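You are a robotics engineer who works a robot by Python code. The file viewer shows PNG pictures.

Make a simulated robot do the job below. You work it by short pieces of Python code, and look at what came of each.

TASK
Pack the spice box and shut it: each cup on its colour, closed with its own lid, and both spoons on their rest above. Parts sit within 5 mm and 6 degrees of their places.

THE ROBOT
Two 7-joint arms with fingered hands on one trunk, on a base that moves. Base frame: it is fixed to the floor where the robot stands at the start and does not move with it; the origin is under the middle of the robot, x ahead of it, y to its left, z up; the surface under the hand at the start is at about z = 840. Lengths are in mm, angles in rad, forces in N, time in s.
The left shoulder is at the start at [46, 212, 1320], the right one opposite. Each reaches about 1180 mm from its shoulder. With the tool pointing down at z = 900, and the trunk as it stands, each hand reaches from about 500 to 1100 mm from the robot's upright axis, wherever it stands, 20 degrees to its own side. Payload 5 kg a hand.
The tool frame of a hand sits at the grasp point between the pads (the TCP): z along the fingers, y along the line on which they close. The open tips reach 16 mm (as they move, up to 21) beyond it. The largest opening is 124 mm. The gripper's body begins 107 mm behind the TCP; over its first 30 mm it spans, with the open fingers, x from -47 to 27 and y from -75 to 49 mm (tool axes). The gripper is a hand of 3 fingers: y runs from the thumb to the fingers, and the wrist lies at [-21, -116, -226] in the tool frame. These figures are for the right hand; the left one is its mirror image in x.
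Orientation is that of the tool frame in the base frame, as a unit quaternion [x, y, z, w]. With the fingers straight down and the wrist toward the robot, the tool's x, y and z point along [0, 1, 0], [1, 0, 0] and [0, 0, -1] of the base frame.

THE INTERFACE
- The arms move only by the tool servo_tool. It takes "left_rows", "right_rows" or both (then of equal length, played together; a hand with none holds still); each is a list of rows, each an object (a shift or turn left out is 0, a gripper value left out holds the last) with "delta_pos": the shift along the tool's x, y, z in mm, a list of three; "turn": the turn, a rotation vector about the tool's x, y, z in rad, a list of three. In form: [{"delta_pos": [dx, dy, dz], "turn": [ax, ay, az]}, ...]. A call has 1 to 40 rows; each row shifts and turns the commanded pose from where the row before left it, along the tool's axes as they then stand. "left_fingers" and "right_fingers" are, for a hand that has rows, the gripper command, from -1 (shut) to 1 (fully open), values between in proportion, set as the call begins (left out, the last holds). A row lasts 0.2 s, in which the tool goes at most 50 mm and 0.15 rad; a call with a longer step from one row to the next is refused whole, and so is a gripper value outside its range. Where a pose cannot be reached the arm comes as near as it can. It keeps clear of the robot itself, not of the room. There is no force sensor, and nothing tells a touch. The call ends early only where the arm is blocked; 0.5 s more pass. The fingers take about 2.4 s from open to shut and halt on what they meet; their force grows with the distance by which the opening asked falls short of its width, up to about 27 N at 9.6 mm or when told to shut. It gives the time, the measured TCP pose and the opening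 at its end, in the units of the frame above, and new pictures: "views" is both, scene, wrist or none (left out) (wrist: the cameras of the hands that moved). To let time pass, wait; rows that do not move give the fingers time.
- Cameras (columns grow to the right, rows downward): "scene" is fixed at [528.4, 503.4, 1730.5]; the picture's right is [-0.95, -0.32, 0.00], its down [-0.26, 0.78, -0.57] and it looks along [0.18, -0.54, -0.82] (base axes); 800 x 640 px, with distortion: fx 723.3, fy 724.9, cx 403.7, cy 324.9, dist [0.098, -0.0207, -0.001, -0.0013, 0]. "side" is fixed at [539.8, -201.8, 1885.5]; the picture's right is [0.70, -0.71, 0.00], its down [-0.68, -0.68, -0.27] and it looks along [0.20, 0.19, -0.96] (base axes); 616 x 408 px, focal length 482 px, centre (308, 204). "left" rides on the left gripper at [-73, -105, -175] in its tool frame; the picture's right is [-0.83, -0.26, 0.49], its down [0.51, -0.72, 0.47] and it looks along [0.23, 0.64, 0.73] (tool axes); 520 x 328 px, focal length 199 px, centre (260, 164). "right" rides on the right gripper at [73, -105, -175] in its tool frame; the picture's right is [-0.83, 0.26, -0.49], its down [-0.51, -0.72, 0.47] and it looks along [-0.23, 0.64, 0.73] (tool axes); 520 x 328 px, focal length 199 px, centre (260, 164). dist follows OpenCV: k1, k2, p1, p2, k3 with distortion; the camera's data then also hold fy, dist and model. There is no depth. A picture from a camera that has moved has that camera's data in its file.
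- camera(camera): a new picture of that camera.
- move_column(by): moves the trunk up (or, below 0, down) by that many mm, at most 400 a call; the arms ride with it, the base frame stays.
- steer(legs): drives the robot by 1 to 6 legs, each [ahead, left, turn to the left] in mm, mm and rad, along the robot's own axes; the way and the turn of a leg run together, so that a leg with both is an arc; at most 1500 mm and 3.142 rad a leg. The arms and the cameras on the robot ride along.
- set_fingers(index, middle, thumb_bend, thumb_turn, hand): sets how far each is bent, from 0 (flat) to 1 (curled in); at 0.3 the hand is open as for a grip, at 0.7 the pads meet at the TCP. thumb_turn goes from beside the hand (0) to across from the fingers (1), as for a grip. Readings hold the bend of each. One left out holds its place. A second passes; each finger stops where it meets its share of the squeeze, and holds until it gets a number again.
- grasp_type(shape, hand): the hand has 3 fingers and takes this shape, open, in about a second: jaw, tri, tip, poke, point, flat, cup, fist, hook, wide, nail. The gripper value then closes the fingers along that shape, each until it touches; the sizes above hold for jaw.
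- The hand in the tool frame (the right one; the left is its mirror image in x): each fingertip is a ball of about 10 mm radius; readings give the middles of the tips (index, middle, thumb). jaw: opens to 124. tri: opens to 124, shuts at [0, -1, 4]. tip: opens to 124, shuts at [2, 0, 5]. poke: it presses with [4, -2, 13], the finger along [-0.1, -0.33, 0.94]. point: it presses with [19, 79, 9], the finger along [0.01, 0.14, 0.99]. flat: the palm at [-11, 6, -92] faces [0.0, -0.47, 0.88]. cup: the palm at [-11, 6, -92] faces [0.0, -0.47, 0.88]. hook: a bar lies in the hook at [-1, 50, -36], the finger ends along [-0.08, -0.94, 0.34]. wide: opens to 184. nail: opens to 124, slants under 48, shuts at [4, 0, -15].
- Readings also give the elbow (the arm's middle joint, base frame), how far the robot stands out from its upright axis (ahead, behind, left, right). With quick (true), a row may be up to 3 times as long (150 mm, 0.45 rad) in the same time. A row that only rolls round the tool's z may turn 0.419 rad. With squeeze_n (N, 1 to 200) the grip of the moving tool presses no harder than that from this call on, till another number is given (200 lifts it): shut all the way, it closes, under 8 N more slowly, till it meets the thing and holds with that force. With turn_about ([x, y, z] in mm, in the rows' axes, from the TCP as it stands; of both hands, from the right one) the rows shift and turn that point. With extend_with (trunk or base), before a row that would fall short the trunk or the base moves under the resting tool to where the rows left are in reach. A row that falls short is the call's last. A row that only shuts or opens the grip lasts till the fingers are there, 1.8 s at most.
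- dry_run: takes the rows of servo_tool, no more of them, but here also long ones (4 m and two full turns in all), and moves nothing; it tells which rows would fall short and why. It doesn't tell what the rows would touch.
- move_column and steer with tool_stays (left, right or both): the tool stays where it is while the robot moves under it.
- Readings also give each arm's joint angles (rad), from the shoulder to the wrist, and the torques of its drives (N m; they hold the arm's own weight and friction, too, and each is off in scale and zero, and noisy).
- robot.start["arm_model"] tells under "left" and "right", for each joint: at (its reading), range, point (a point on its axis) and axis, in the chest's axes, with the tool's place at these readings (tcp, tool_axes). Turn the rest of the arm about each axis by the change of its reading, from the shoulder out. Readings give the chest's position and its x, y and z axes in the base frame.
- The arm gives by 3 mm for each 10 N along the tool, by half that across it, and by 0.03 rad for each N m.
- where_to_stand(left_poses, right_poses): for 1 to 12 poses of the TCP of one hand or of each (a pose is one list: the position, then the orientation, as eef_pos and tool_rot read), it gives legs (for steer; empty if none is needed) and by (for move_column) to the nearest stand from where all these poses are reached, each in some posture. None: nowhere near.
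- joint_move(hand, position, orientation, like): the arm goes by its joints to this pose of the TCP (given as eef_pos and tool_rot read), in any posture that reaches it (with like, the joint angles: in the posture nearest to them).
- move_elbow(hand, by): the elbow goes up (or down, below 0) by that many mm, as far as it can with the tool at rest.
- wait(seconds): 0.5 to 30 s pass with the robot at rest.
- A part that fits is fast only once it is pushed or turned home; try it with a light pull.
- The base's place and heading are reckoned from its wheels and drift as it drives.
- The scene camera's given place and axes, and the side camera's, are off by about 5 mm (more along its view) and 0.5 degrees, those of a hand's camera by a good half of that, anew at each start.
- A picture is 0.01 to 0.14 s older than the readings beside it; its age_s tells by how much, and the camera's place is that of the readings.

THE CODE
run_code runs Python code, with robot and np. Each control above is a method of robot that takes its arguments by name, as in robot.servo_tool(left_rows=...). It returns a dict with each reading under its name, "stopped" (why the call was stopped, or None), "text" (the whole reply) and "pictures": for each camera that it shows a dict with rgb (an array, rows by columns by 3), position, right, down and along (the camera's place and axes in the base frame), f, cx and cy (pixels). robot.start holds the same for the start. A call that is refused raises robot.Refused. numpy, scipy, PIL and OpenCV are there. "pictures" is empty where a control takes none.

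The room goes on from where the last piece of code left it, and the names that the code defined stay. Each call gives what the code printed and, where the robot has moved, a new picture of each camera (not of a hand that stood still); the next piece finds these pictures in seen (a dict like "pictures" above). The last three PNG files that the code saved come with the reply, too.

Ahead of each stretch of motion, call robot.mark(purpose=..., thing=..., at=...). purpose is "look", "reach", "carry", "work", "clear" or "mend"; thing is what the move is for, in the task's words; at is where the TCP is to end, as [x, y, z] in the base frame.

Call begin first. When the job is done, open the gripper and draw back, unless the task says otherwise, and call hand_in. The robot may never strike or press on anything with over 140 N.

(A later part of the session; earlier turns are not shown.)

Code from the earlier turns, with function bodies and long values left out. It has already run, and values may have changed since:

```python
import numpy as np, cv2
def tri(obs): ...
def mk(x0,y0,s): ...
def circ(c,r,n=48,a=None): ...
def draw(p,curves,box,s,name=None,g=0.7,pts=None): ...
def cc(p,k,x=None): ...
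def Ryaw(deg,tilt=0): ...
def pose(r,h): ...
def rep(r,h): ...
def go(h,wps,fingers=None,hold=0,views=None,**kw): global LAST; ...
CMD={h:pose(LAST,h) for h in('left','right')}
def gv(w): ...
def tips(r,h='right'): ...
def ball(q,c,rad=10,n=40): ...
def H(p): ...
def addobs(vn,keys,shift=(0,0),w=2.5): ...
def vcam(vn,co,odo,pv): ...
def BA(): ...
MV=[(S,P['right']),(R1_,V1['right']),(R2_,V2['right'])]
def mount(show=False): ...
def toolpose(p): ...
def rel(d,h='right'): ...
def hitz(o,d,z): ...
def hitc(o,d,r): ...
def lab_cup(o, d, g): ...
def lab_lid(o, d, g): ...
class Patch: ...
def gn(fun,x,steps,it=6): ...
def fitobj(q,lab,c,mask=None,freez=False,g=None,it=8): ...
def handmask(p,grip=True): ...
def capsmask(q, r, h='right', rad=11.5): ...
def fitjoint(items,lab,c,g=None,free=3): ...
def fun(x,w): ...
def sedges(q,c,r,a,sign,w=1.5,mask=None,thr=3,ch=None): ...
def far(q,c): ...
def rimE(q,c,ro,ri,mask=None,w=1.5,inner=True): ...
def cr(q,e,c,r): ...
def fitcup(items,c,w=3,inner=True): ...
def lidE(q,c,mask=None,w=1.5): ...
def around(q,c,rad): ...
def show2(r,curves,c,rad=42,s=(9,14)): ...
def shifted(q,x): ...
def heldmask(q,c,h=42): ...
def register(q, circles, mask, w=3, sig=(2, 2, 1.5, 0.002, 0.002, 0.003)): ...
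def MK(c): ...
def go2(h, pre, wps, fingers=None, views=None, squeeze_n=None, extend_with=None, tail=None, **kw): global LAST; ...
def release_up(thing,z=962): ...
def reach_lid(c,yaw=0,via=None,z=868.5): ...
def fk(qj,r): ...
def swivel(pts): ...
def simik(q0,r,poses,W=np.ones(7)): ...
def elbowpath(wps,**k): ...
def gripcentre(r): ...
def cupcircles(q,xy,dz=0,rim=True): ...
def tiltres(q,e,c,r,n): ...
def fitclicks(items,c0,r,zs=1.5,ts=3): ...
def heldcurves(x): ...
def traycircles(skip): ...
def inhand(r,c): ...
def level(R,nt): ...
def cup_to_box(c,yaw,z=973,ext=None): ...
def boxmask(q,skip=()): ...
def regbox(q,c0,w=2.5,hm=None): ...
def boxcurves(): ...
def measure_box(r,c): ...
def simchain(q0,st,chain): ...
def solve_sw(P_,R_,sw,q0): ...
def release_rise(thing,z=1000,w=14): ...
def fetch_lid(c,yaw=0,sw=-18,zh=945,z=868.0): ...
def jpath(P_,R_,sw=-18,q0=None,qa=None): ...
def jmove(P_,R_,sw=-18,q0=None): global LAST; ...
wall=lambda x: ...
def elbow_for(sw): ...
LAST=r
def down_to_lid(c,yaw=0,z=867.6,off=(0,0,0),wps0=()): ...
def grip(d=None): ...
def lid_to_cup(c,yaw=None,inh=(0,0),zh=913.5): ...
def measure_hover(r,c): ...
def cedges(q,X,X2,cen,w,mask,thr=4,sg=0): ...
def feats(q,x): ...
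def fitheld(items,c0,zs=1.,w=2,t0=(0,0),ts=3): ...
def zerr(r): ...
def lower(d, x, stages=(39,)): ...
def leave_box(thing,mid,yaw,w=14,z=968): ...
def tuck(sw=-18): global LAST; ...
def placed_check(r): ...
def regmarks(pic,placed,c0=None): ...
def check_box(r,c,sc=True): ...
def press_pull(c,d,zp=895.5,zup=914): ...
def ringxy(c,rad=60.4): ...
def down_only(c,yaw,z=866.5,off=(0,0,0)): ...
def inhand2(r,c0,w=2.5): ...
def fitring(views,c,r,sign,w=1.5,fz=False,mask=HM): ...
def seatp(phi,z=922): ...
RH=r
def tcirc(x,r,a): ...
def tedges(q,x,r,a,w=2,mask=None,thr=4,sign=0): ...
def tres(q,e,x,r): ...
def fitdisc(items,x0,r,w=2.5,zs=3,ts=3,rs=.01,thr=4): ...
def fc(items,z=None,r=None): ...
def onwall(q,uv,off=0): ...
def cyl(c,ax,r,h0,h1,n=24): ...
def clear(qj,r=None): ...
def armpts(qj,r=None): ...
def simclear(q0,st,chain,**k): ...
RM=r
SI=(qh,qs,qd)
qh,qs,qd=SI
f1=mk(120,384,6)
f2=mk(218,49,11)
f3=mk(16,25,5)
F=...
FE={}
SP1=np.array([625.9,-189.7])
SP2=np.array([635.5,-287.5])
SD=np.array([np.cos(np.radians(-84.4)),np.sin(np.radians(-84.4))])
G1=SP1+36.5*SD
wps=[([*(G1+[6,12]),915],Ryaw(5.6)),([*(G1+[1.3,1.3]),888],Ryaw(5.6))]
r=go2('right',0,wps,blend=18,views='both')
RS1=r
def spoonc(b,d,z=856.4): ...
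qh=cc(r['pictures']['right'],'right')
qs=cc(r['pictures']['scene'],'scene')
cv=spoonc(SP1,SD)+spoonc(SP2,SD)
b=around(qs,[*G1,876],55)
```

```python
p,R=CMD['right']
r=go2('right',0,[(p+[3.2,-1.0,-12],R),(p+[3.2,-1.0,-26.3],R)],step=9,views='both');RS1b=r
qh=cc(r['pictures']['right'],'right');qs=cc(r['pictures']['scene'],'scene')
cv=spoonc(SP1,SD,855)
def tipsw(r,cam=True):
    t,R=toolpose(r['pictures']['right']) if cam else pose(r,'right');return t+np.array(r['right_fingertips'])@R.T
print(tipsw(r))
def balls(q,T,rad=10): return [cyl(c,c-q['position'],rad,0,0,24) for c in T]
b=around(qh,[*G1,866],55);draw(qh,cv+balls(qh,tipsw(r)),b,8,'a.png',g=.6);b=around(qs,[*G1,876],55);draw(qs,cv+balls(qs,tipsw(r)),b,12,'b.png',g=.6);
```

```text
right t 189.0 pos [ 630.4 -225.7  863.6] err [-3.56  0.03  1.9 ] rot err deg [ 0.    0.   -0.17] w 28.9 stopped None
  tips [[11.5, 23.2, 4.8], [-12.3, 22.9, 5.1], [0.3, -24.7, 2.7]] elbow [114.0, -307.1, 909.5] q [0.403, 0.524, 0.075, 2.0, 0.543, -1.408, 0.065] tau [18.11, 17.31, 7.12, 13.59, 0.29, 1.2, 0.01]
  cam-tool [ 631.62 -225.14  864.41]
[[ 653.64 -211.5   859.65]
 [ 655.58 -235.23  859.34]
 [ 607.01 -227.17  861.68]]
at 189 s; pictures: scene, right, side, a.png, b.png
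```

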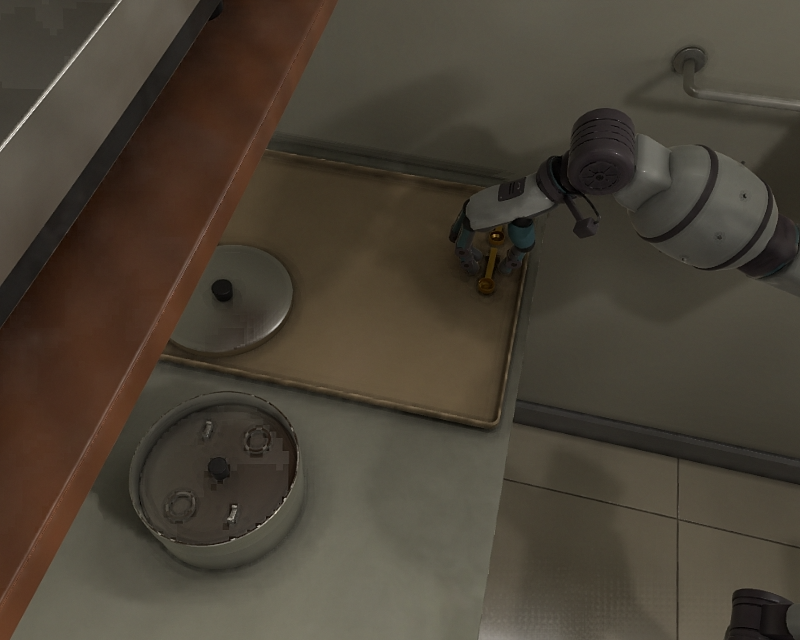

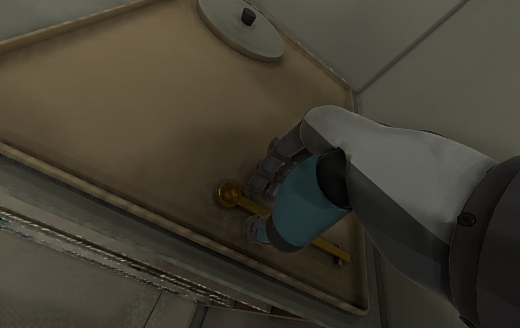

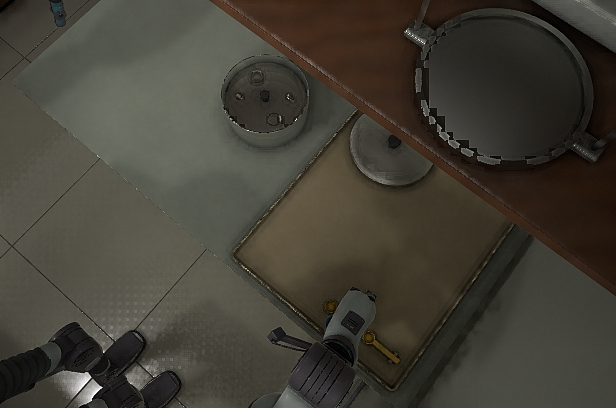

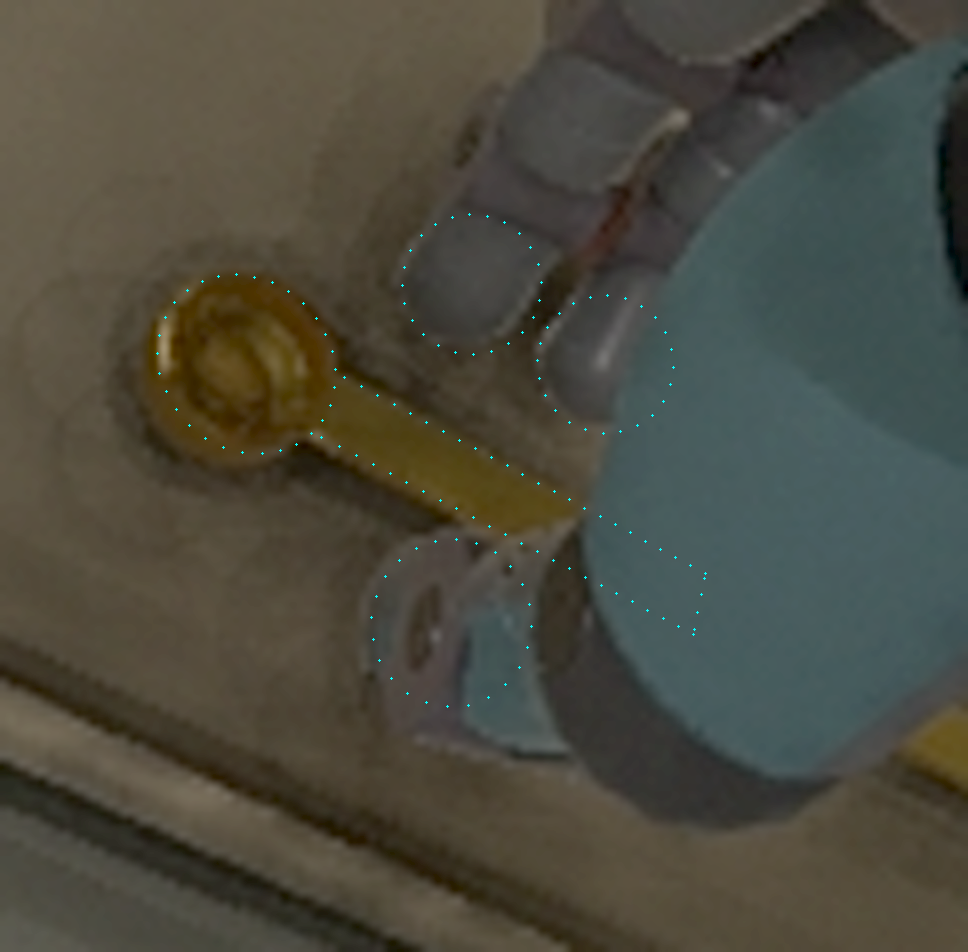

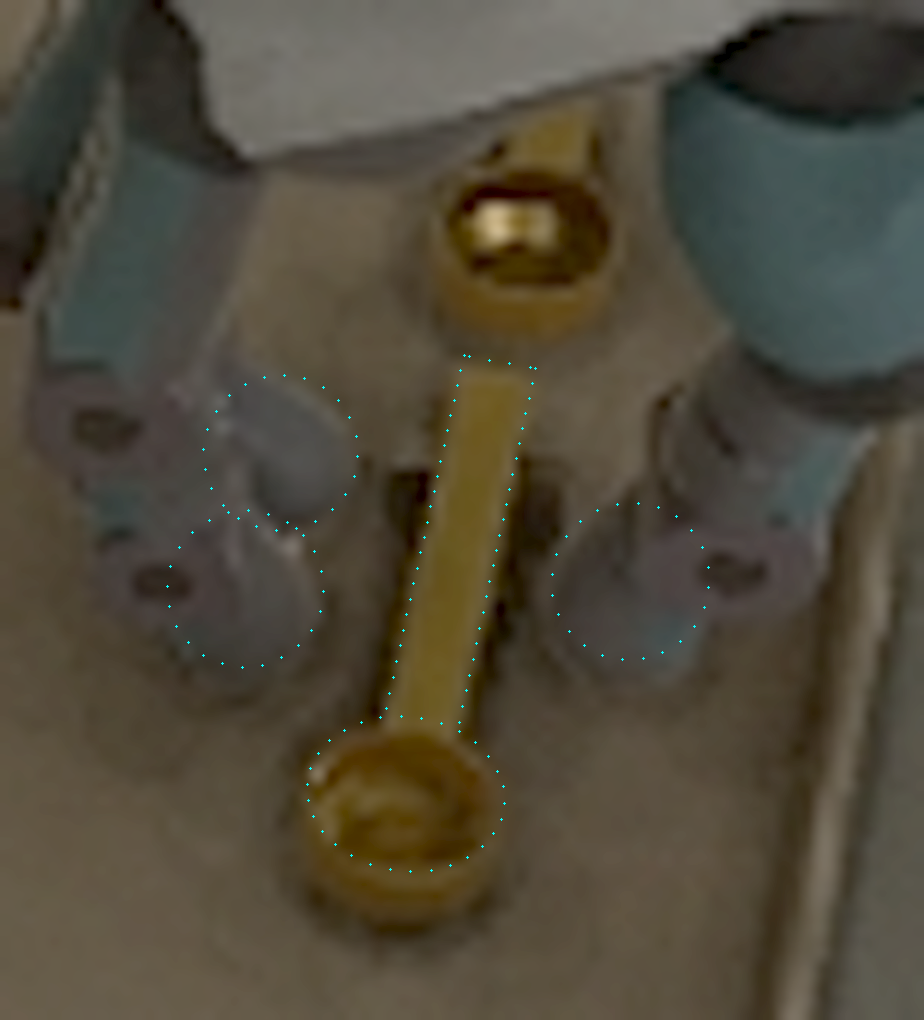

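```python
q=cc(RM['pictures']['scene'],'scene');T=tipsw(RM);b=around(q,T.mean(0)+[0,0,25],48);draw(q,balls(q,T),b,14,'a.png',g=.55)
q=cc(RS1['pictures']['scene'],'scene');T=tipsw(RS1);b=around(q,T.mean(0)+[0,0,25],48);draw(q,balls(q,T),b,15,'b.png',g=.55)
q=cc(RH['pictures']['scene'],'scene');T=tipsw(RH);b=around(q,T.mean(0)+[0,0,25],48);draw(q,balls(q,T),b,13,'c.png',g=.55);
for rr,pp in MV[:40]:
    print(round(rr['time']),rr['right_eef_pos'],toolpose(pp)[0][2].round(1),rr['right_width'],[t[2] for t in rr['right_fingertips']])
```

```text
0 [654.7, -228.4, 1087.8] 1087.3 123.6 [3.8, 5.1, 1.9]
4 [656.1, -81.6, 1089.1] 1088.4 123.8 [3.8, 5.1, 1.9]
8 [692.6, -113.5, 899.3] 900.4 37.5 [5.3, 4.7, 4.1]
12 [695.4, -116.1, 913.3] 913.4 4.1 [4.9, 4.7, 3.1]
14 [776.1, -107.6, 908.8] 910.7 4.1 [4.9, 4.7, 3.1]
15 [774.2, -108.1, 903.9] 903.8 4.2 [4.0, 4.7, 3.7]
21 [851.9, 231.3, 920.7] 921.5 3.8 [4.2, 4.7, 3.3]
22 [847.2, 232.5, 902.6] 904.5 3.9 [4.2, 4.7, 3.3]
28 [685.8, -15.5, 867.8] 869.1 20.8 [5.6, 5.4, 4.3]
32 [784.3, -207.9, 912.8] 912.5 3.0 [5.2, 4.5, 3.1]
34 [779.0, -209.3, 902.8] 902.5 2.3 [5.4, 4.5, 2.7]
35 [780.7, -207.2, 914.0] 914.6 2.9 [4.6, 4.5, 2.6]
39 [795.1, 208.9, 971.8] 971.8 2.9 [4.5, 3.6, 2.6]
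40 [793.3, 206.7, 956.8] 957.2 2.9 [4.5, 3.6, 2.6]
41 [792.9, 206.5, 937.9] 938.3 2.9 [4.5, 3.6, 2.6]
42 [792.0, 205.1, 902.9] 903.0 2.9 [4.5, 3.6, 2.6]
53 [621.0, -126.5, 868.8] 868.0 21.2 [4.6, 5.4, 3.3]
58 [864.3, -298.5, 913.4] 915.4 3.7 [5.3, 4.2, 2.8]
59 [863.2, -300.5, 902.3] 904.2 4.0 [5.3, 4.2, 2.8]
60 [861.8, -298.9, 913.8] 914.6 3.8 [5.3, 4.4, 3.7]
64 [841.0, 172.4, 972.9] 971.4 3.4 [5.7, 4.1, 3.7]
66 [841.4, 174.6, 936.6] 936.4 3.4 [5.7, 4.1, 3.7]
67 [842.6, 174.9, 904.0] 904.0 3.7 [5.7, 4.1, 3.7]
72 [748.3, -12.1, 953.5] 953.8 14.7 [4.8, 4.8, 3.0]
76 [703.1, -214.3, 869.0] 868.6 22.0 [4.0, 4.7, 3.1]
79 [798.2, -325.5, 913.3] 913.0 2.9 [5.0, 5.1, 4.5]
81 [798.7, -323.8, 903.0] 903.5 2.7 [5.0, 5.1, 4.5]
82 [797.9, -323.4, 914.7] 914.1 2.0 [4.7, 5.1, 4.3]
87 [795.2, 265.0, 970.1] 970.4 2.5 [5.3, 4.7, 3.1]
88 [794.6, 266.1, 937.3] 938.8 2.0 [5.3, 4.7, 4.3]
90 [792.3, 266.8, 903.6] 904.2 2.0 [5.3, 4.7, 4.3]
95 [746.3, -29.7, 955.2] 955.9 14.6 [5.1, 3.5, 4.1]
100 [712.7, -314.8, 867.9] 868.2 21.0 [5.7, 4.8, 3.7]
104 [836.6, -1.2, 913.7] 914.1 5.1 [5.3, 4.0, 3.7]
106 [830.1, -1.0, 903.5] 903.0 5.2 [5.3, 4.0, 3.7]
107 [829.2, -1.9, 914.6] 915.7 5.3 [5.3, 4.0, 3.7]
110 [900.3, 196.8, 970.1] 970.8 5.3 [5.3, 4.0, 2.3]
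111 [894.5, 200.0, 958.7] 960.0 5.3 [5.3, 4.0, 2.3]
112 [893.6, 197.4, 939.7] 940.6 5.3 [5.3, 4.0, 2.3]
114 [893.3, 197.1, 903.5] 903.6 5.2 [5.3, 4.0, 2.5]
at 189 s; pictures: a.png, b.png, c.png
```

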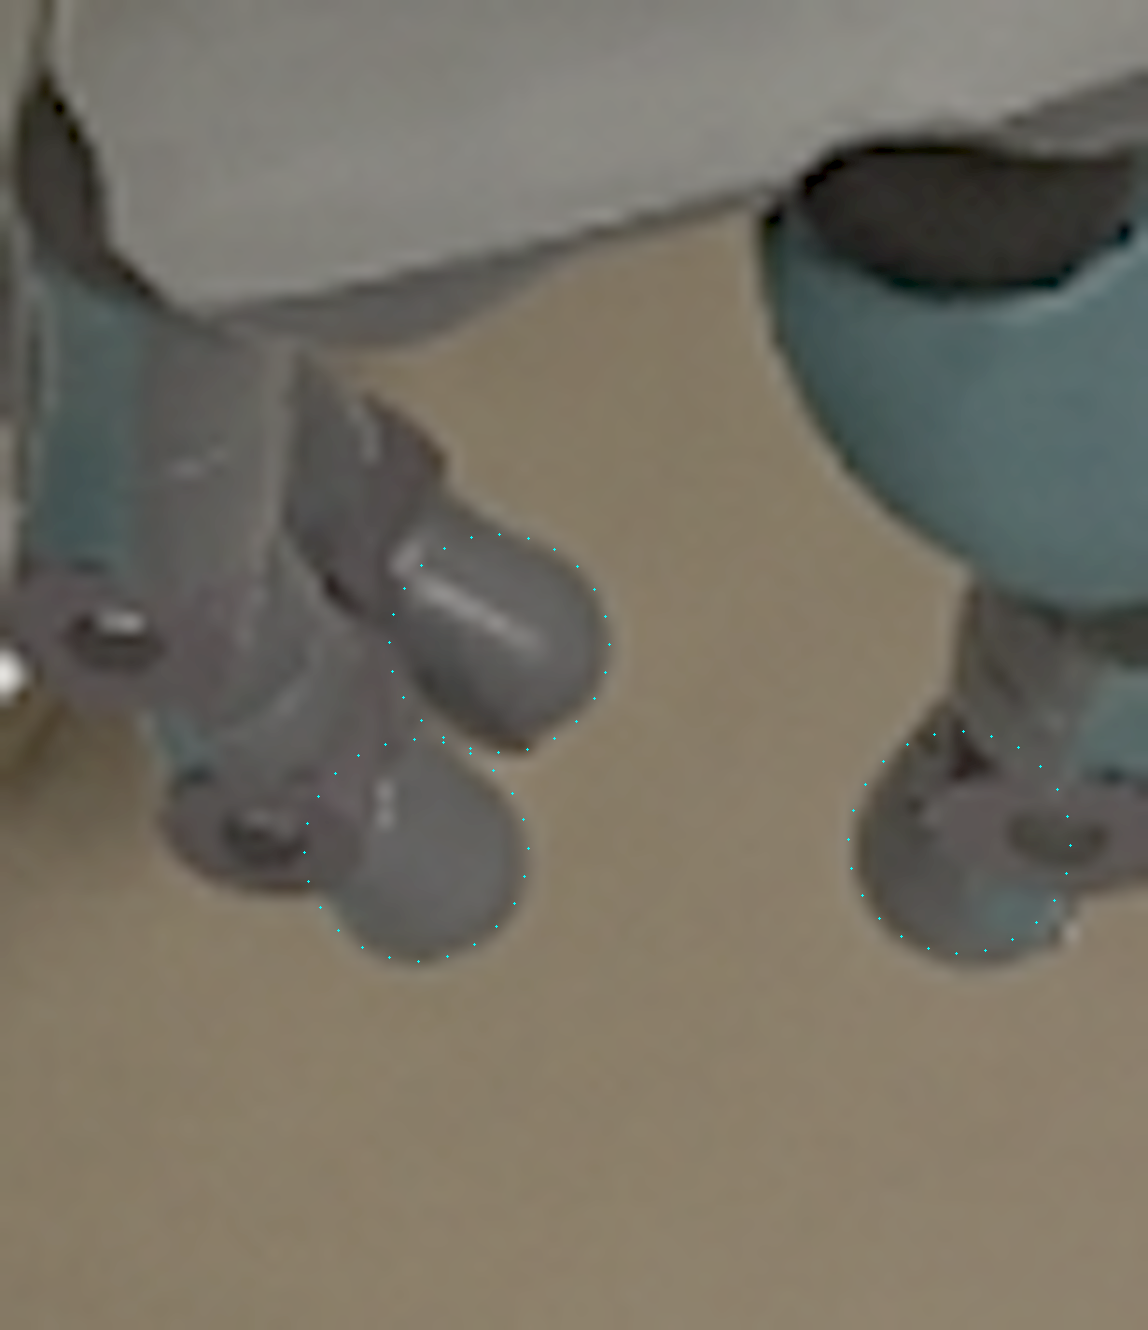

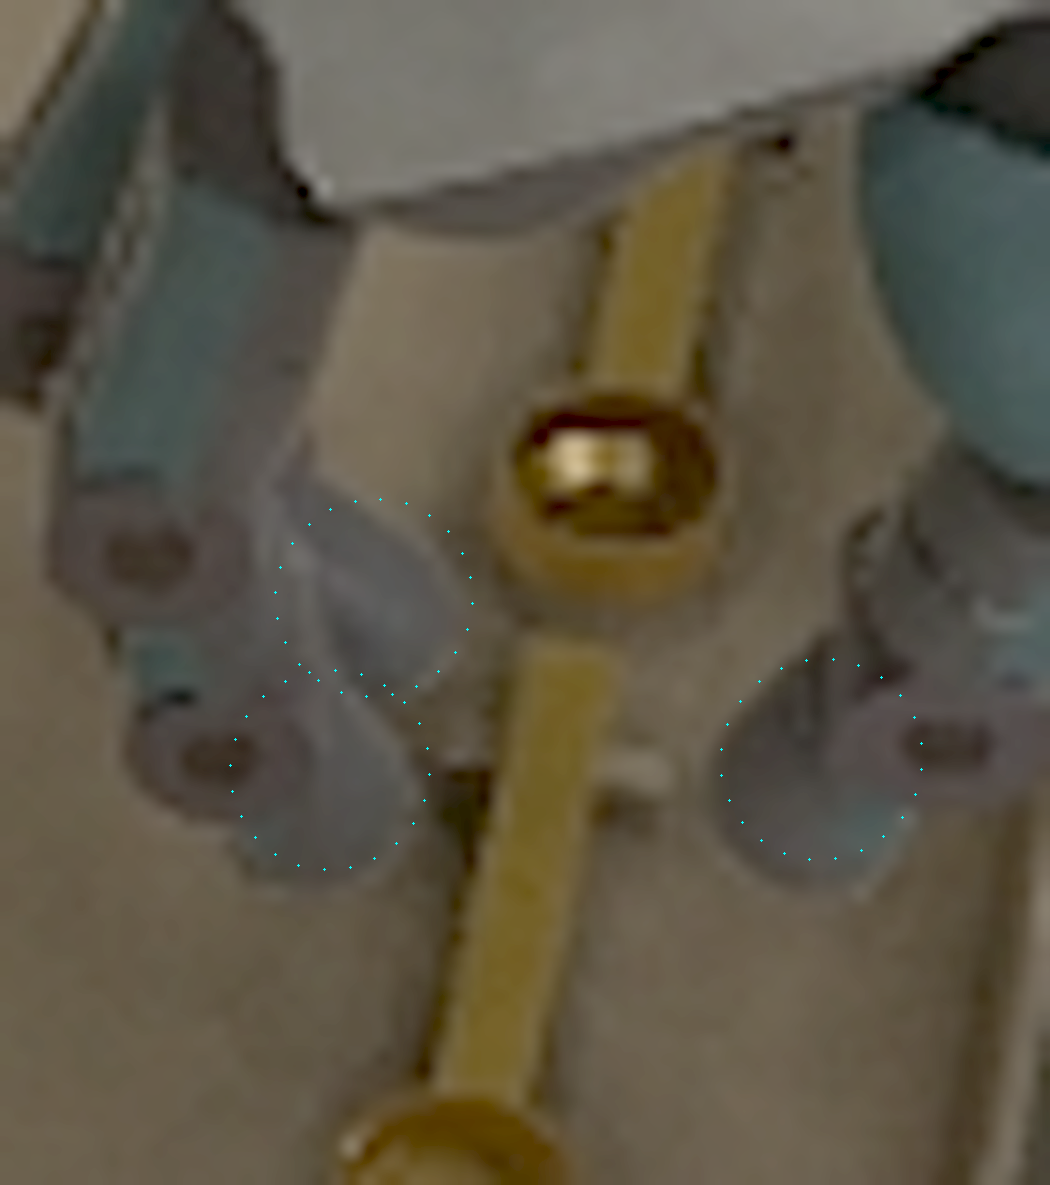

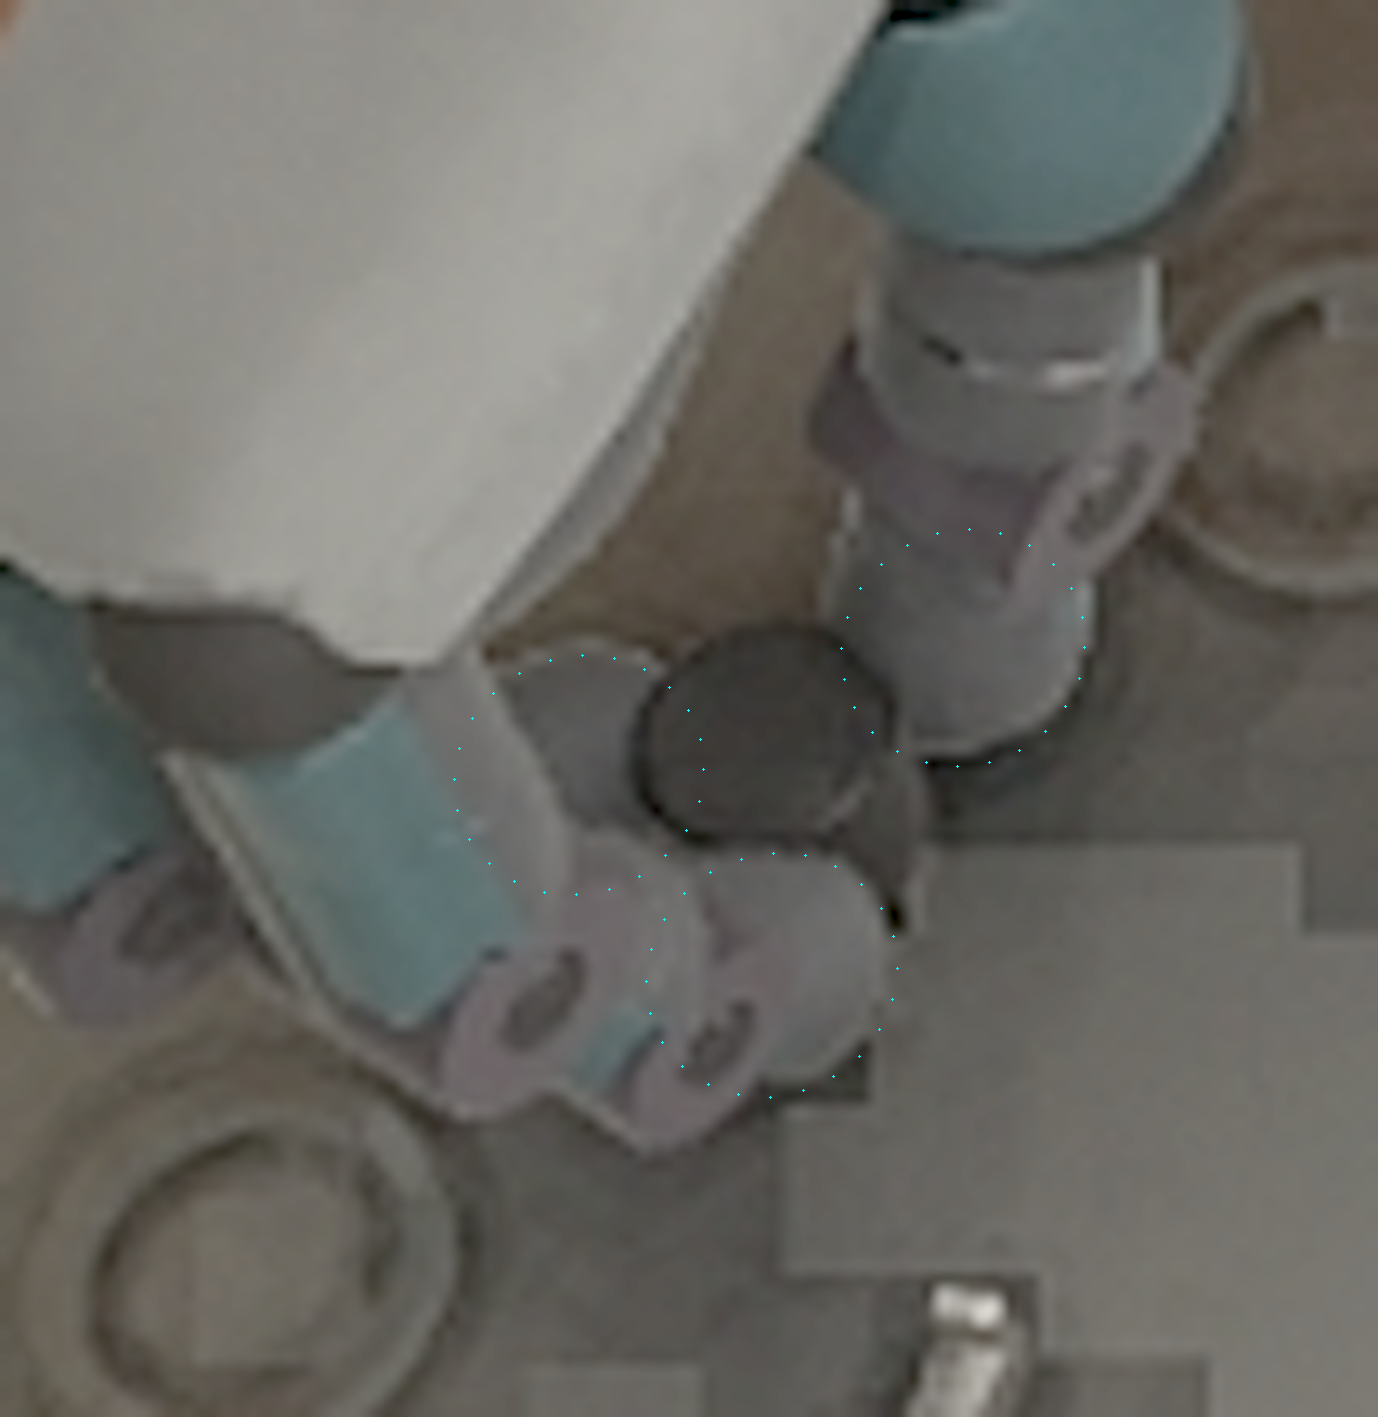

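```python
go('right',[rel([-1.4,-0.6,-5.2])],step=6)
r=go('right',[],fingers=-1,hold=3,squeeze_n=9,views='both');RS1c=r
qh=cc(r['pictures']['right'],'right');qs=cc(r['pictures']['scene'],'scene');print(toolpose(r['pictures']['right'])[0],tipsw(r))
b=around(qh,[*G1,866],55);draw(qh,cv+balls(qh,tipsw(r)),b,8,'a.png',g=.6);b=around(qs,[*G1,876],55);draw(qs,cv+balls(qs,tipsw(r)),b,12,'b.png',g=.6);
```

```text
right t 189.6 pos [ 629.6 -226.9  859.8] err [-2.96 -0.57  3.3 ] rot err deg [ 0.    0.   -0.17] w 28.9 stopped None
  tips [[11.5, 23.2, 4.8], [-12.3, 22.9, 5.1], [-0.6, -24.4, 2.6]] elbow [111.4, -307.2, 907.7] q [0.398, 0.522, 0.075, 1.995, 0.543, -1.4, 0.061] tau [17.04, 16.17, 5.67, 11.17, 0.28, 0.76, -0.07]
right t 190.7 pos [ 629.  -225.7  861.5] err [-3.56  0.63  5.  ] rot err deg [-0.01  0.16 -0.17] w 7.9 stopped None
  tips [[12.4, 11.8, 4.2], [-12.2, 10.8, 5.0], [-0.7, -19.0, 4.0]] elbow [111.9, -307.6, 910.0] q [0.4, 0.524, 0.075, 1.995, 0.545, -1.405, 0.063] tau [16.96, 15.37, 5.22, 10.96, 0.02, 1.1, -0.02]
[ 629.54 -226.11  861.31] [[ 640.11 -212.65  857.08]
 [ 641.44 -237.23  856.28]
 [ 610.69 -228.61  857.36]]
at 191 s; pictures: scene, right, side, a.png, b.png
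```

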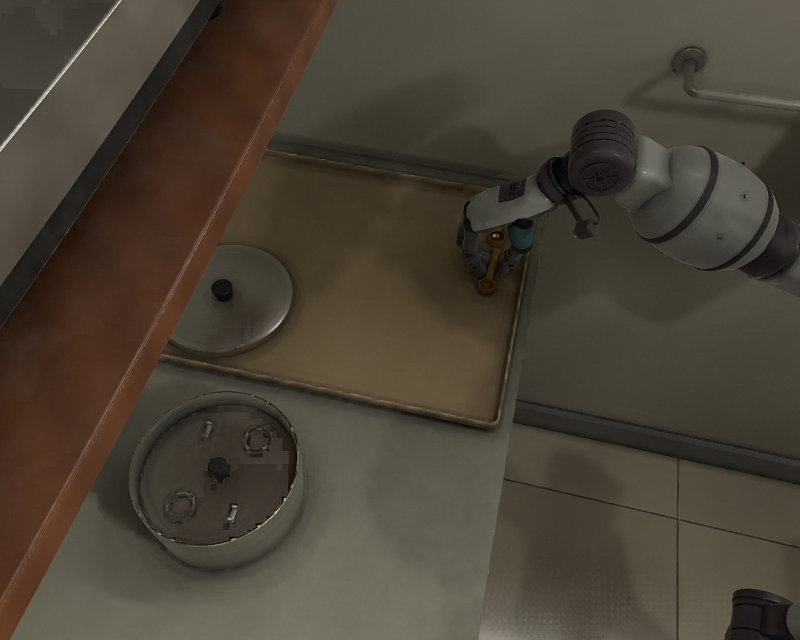

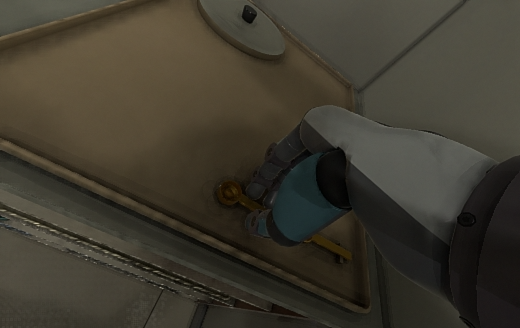

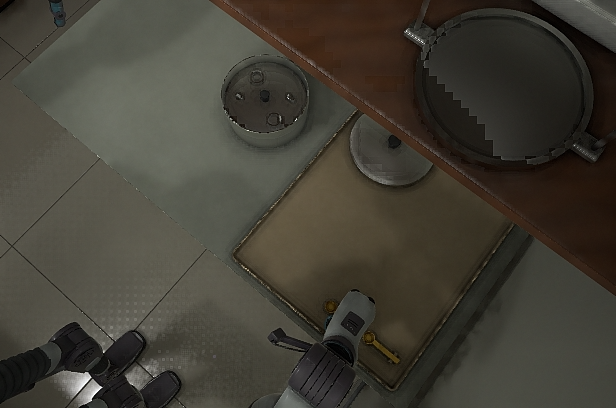

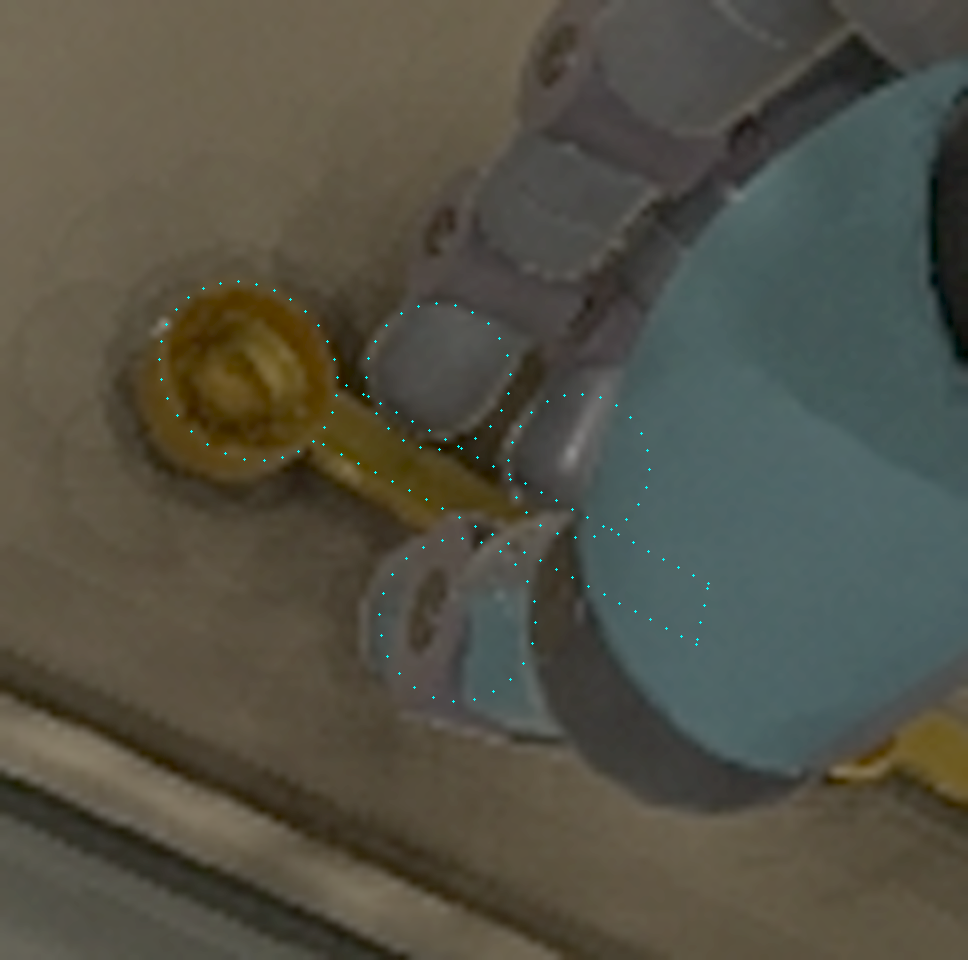

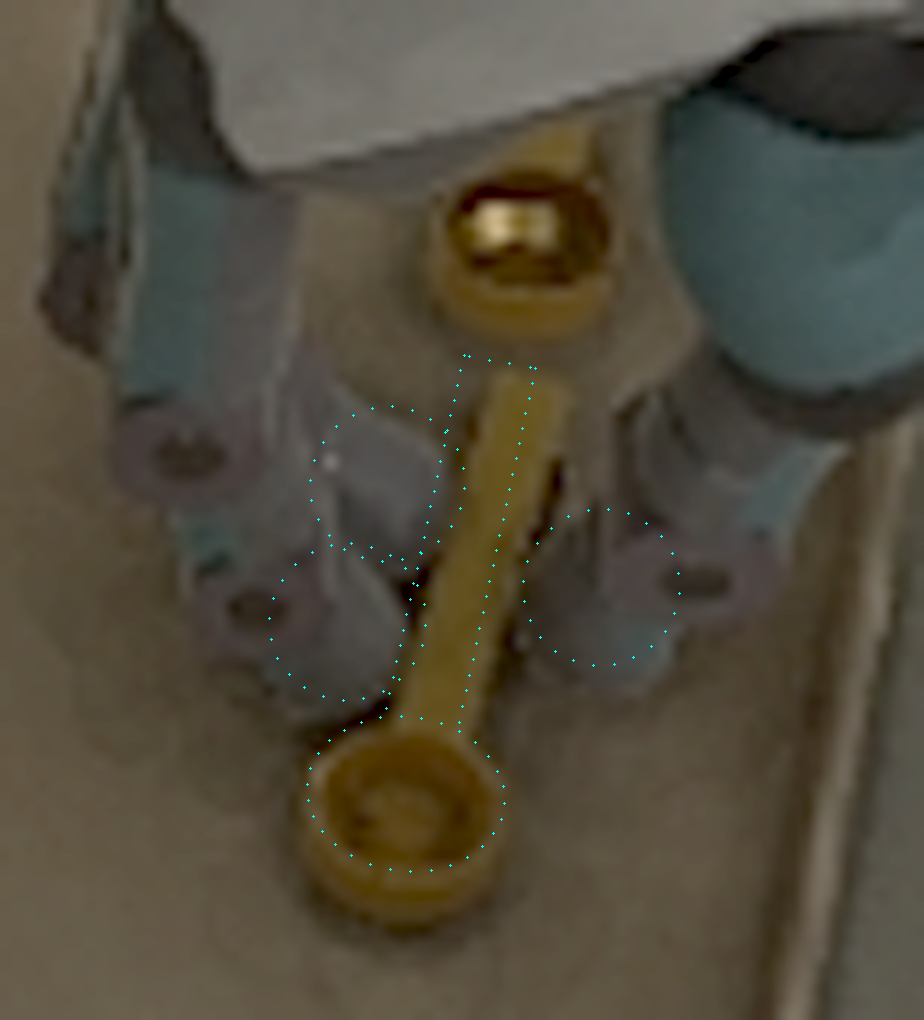

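```python
robot.mark(purpose='carry',thing='first spoon',at=[859.5,187.5,922])
p,R=CMD['right']
r=go2('right',0,[(p+[0,0,40],R)],step=8,ease=False,views='both');RS1d=r
qh=cc(r['pictures']['right'],'right');qs=cc(r['pictures']['scene'],'scene');tp,tR=toolpose(r['pictures']['right'])
b=around(qh,tp,55);print(b);draw(qh,balls(qh,tipsw(r)),b,8,'a.png',g=.6);b=around(qs,tp+[0,0,10],55);print(b);draw(qs,balls(qs,tipsw(r)),b,12,'b.png',g=.6);
```

```text
right t 192.3 pos [ 628.7 -226.7  899.7] err [-3.86 -0.37  3.2 ] rot err deg [-0.16 -0.01 -0.17] w 2.9 stopped None
  tips [[13.2, 9.6, 4.6], [-12.3, 9.0, 5.2], [-0.4, -16.8, 4.2]] elbow [127.8, -310.8, 918.9] q [0.435, 0.538, 0.093, 2.04, 0.565, -1.48, 0.08] tau [19.87, 17.07, 7.32, 13.02, 0.3, 1.2, 0.1]
  cam-tool [ 627.7  -226.41  899.76]
(np.float64(199.7001254236998), np.float64(148.31334442842132), np.float64(318.6432762548973), np.float64(265.90936733325236))
(np.float64(456.41637072468933), np.float64(202.256811779667), np.float64(535.2215676204598), np.float64(288.9299137767721))
at 192 s; pictures: scene, right, side, a.png, b.png
```

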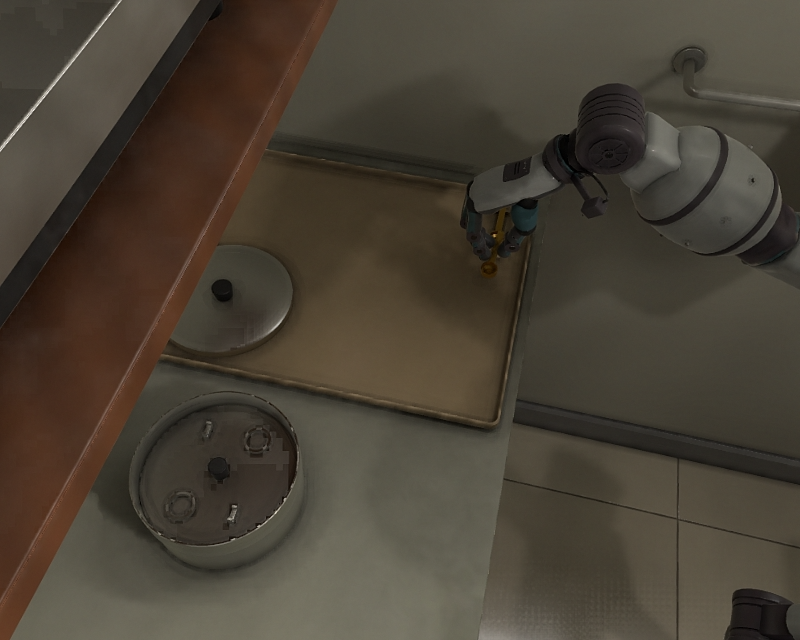

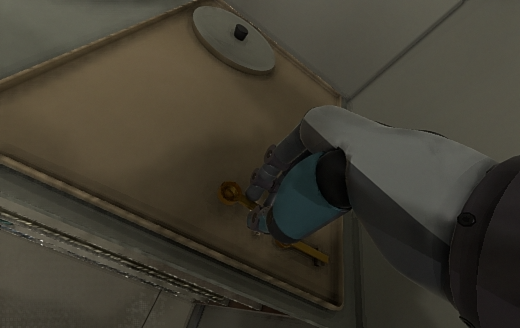

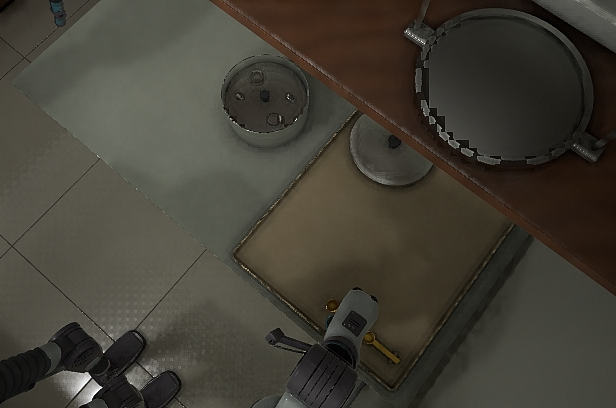

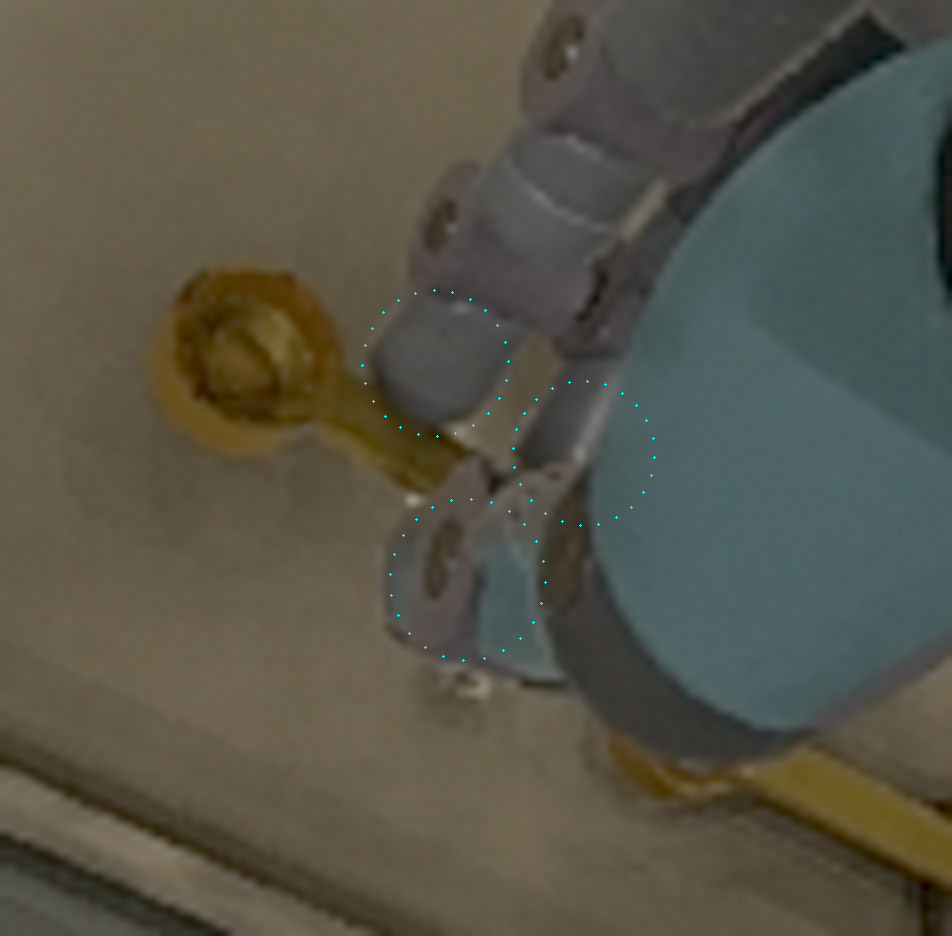

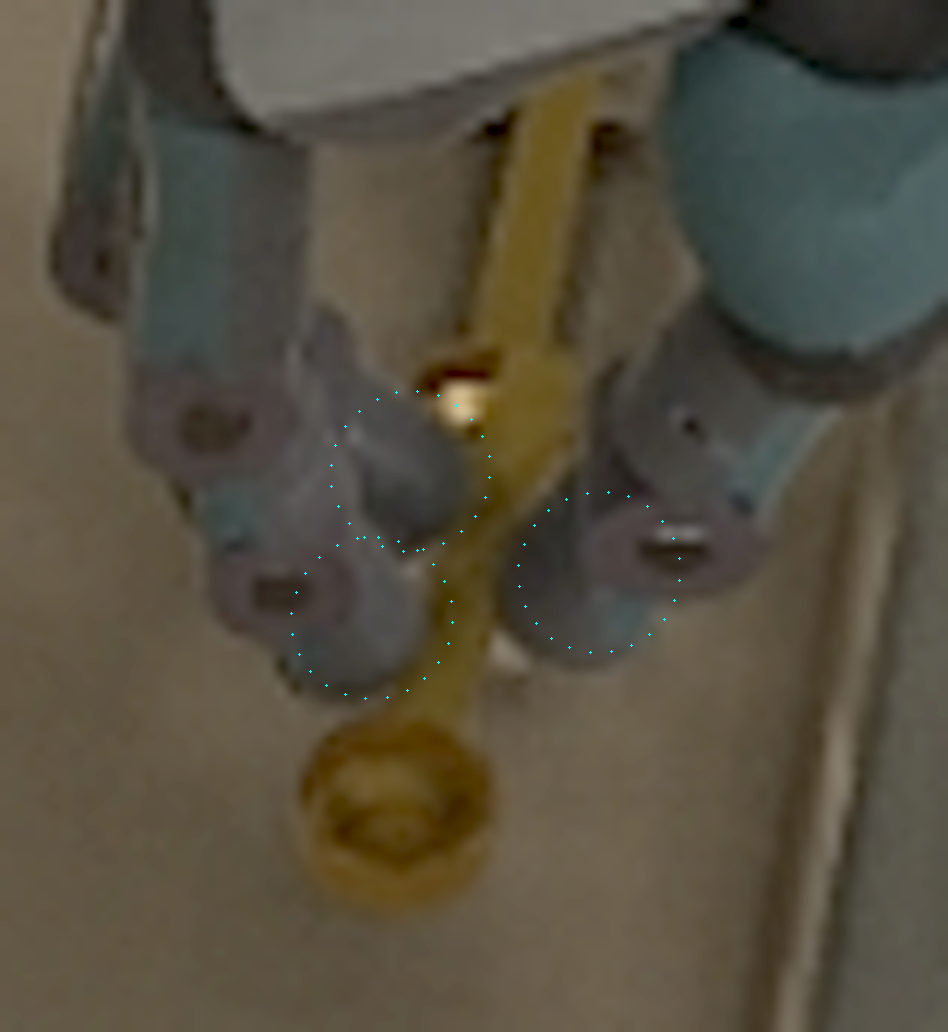

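```python
SA=np.array([823.5,181.7]);DA=np.array([np.cos(np.radians(9)),np.sin(np.radians(9))]);SB=np.array([871,286.3]);DB=-DA
GA=SA+37*DA+2.5*np.array([-DA[1],DA[0]]);print(GA)
p,R=CMD['right']
wps=[(p+[15,35,35],R),([780,60,978],Ryaw(58)),([*(GA+[1,-4]),975],Ryaw(100)),([*(GA+[1,0]),942],Ryaw(100))]
simclear(LAST['right_joint angles'],CMD['right'],[('A',wps)])
r=go2('right',0,wps,step=32,astep=.1,blend=25,views='both');RA1=r
def look(r,c,rad=60,ss=(7,9,16),cv=[]):
    qh=cc(r['pictures']['right'],'right');qs=cc(r['pictures']['scene'],'scene');qd=cc(robot.camera(camera='side')['pictures']['side'],'side');out=[]
    for q,s_,n in zip((qh,qs,qd),ss,('a.png','b.png','c.png')):
        b=[int(v) for v in around(q,c,rad)];b[0]=max(b[0],0);b[1]=max(b[1],0);draw(q,cv,b,s_,n,g=.55);out+=[q,mk(b[0],b[1],s_)];print(b,s_)
    return out
L1=look(r,[*GA,930])
```

```text
[859.65 189.96]
  A rail (49, 'bulge') wall (102, 'elbow') swivel -29 q [ 1.41  0.03 -0.56  0.76  1.14 -1.6  -1.32] elbow [ 484.  -59. 1122.]
right t 197.1 pos [859.4 189.4 945.8] err [-1.25 -0.56  3.8 ] rot err deg [-0.33 -0.14  0.1 ] w 2.1 stopped None
  tips [[11.4, 9.6, 4.7], [-11.8, 8.4, 5.2], [-0.6, -16.3, 3.7]] elbow [483.2, -62.9, 1121.1] q [1.412, 0.04, -0.592, 0.777, 1.169, -1.593, -1.306] tau [45.84, -0.25, 5.17, 14.41, 1.46, 0.35, 0.13]
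  cam-tool [858.55 188.89 945.72]
[192, 151, 313, 271] 7
[166, 374, 279, 490] 9
[253, 71, 309, 135] 16
at 197 s; pictures: scene, right, side, a.png, b.png, c.png
```

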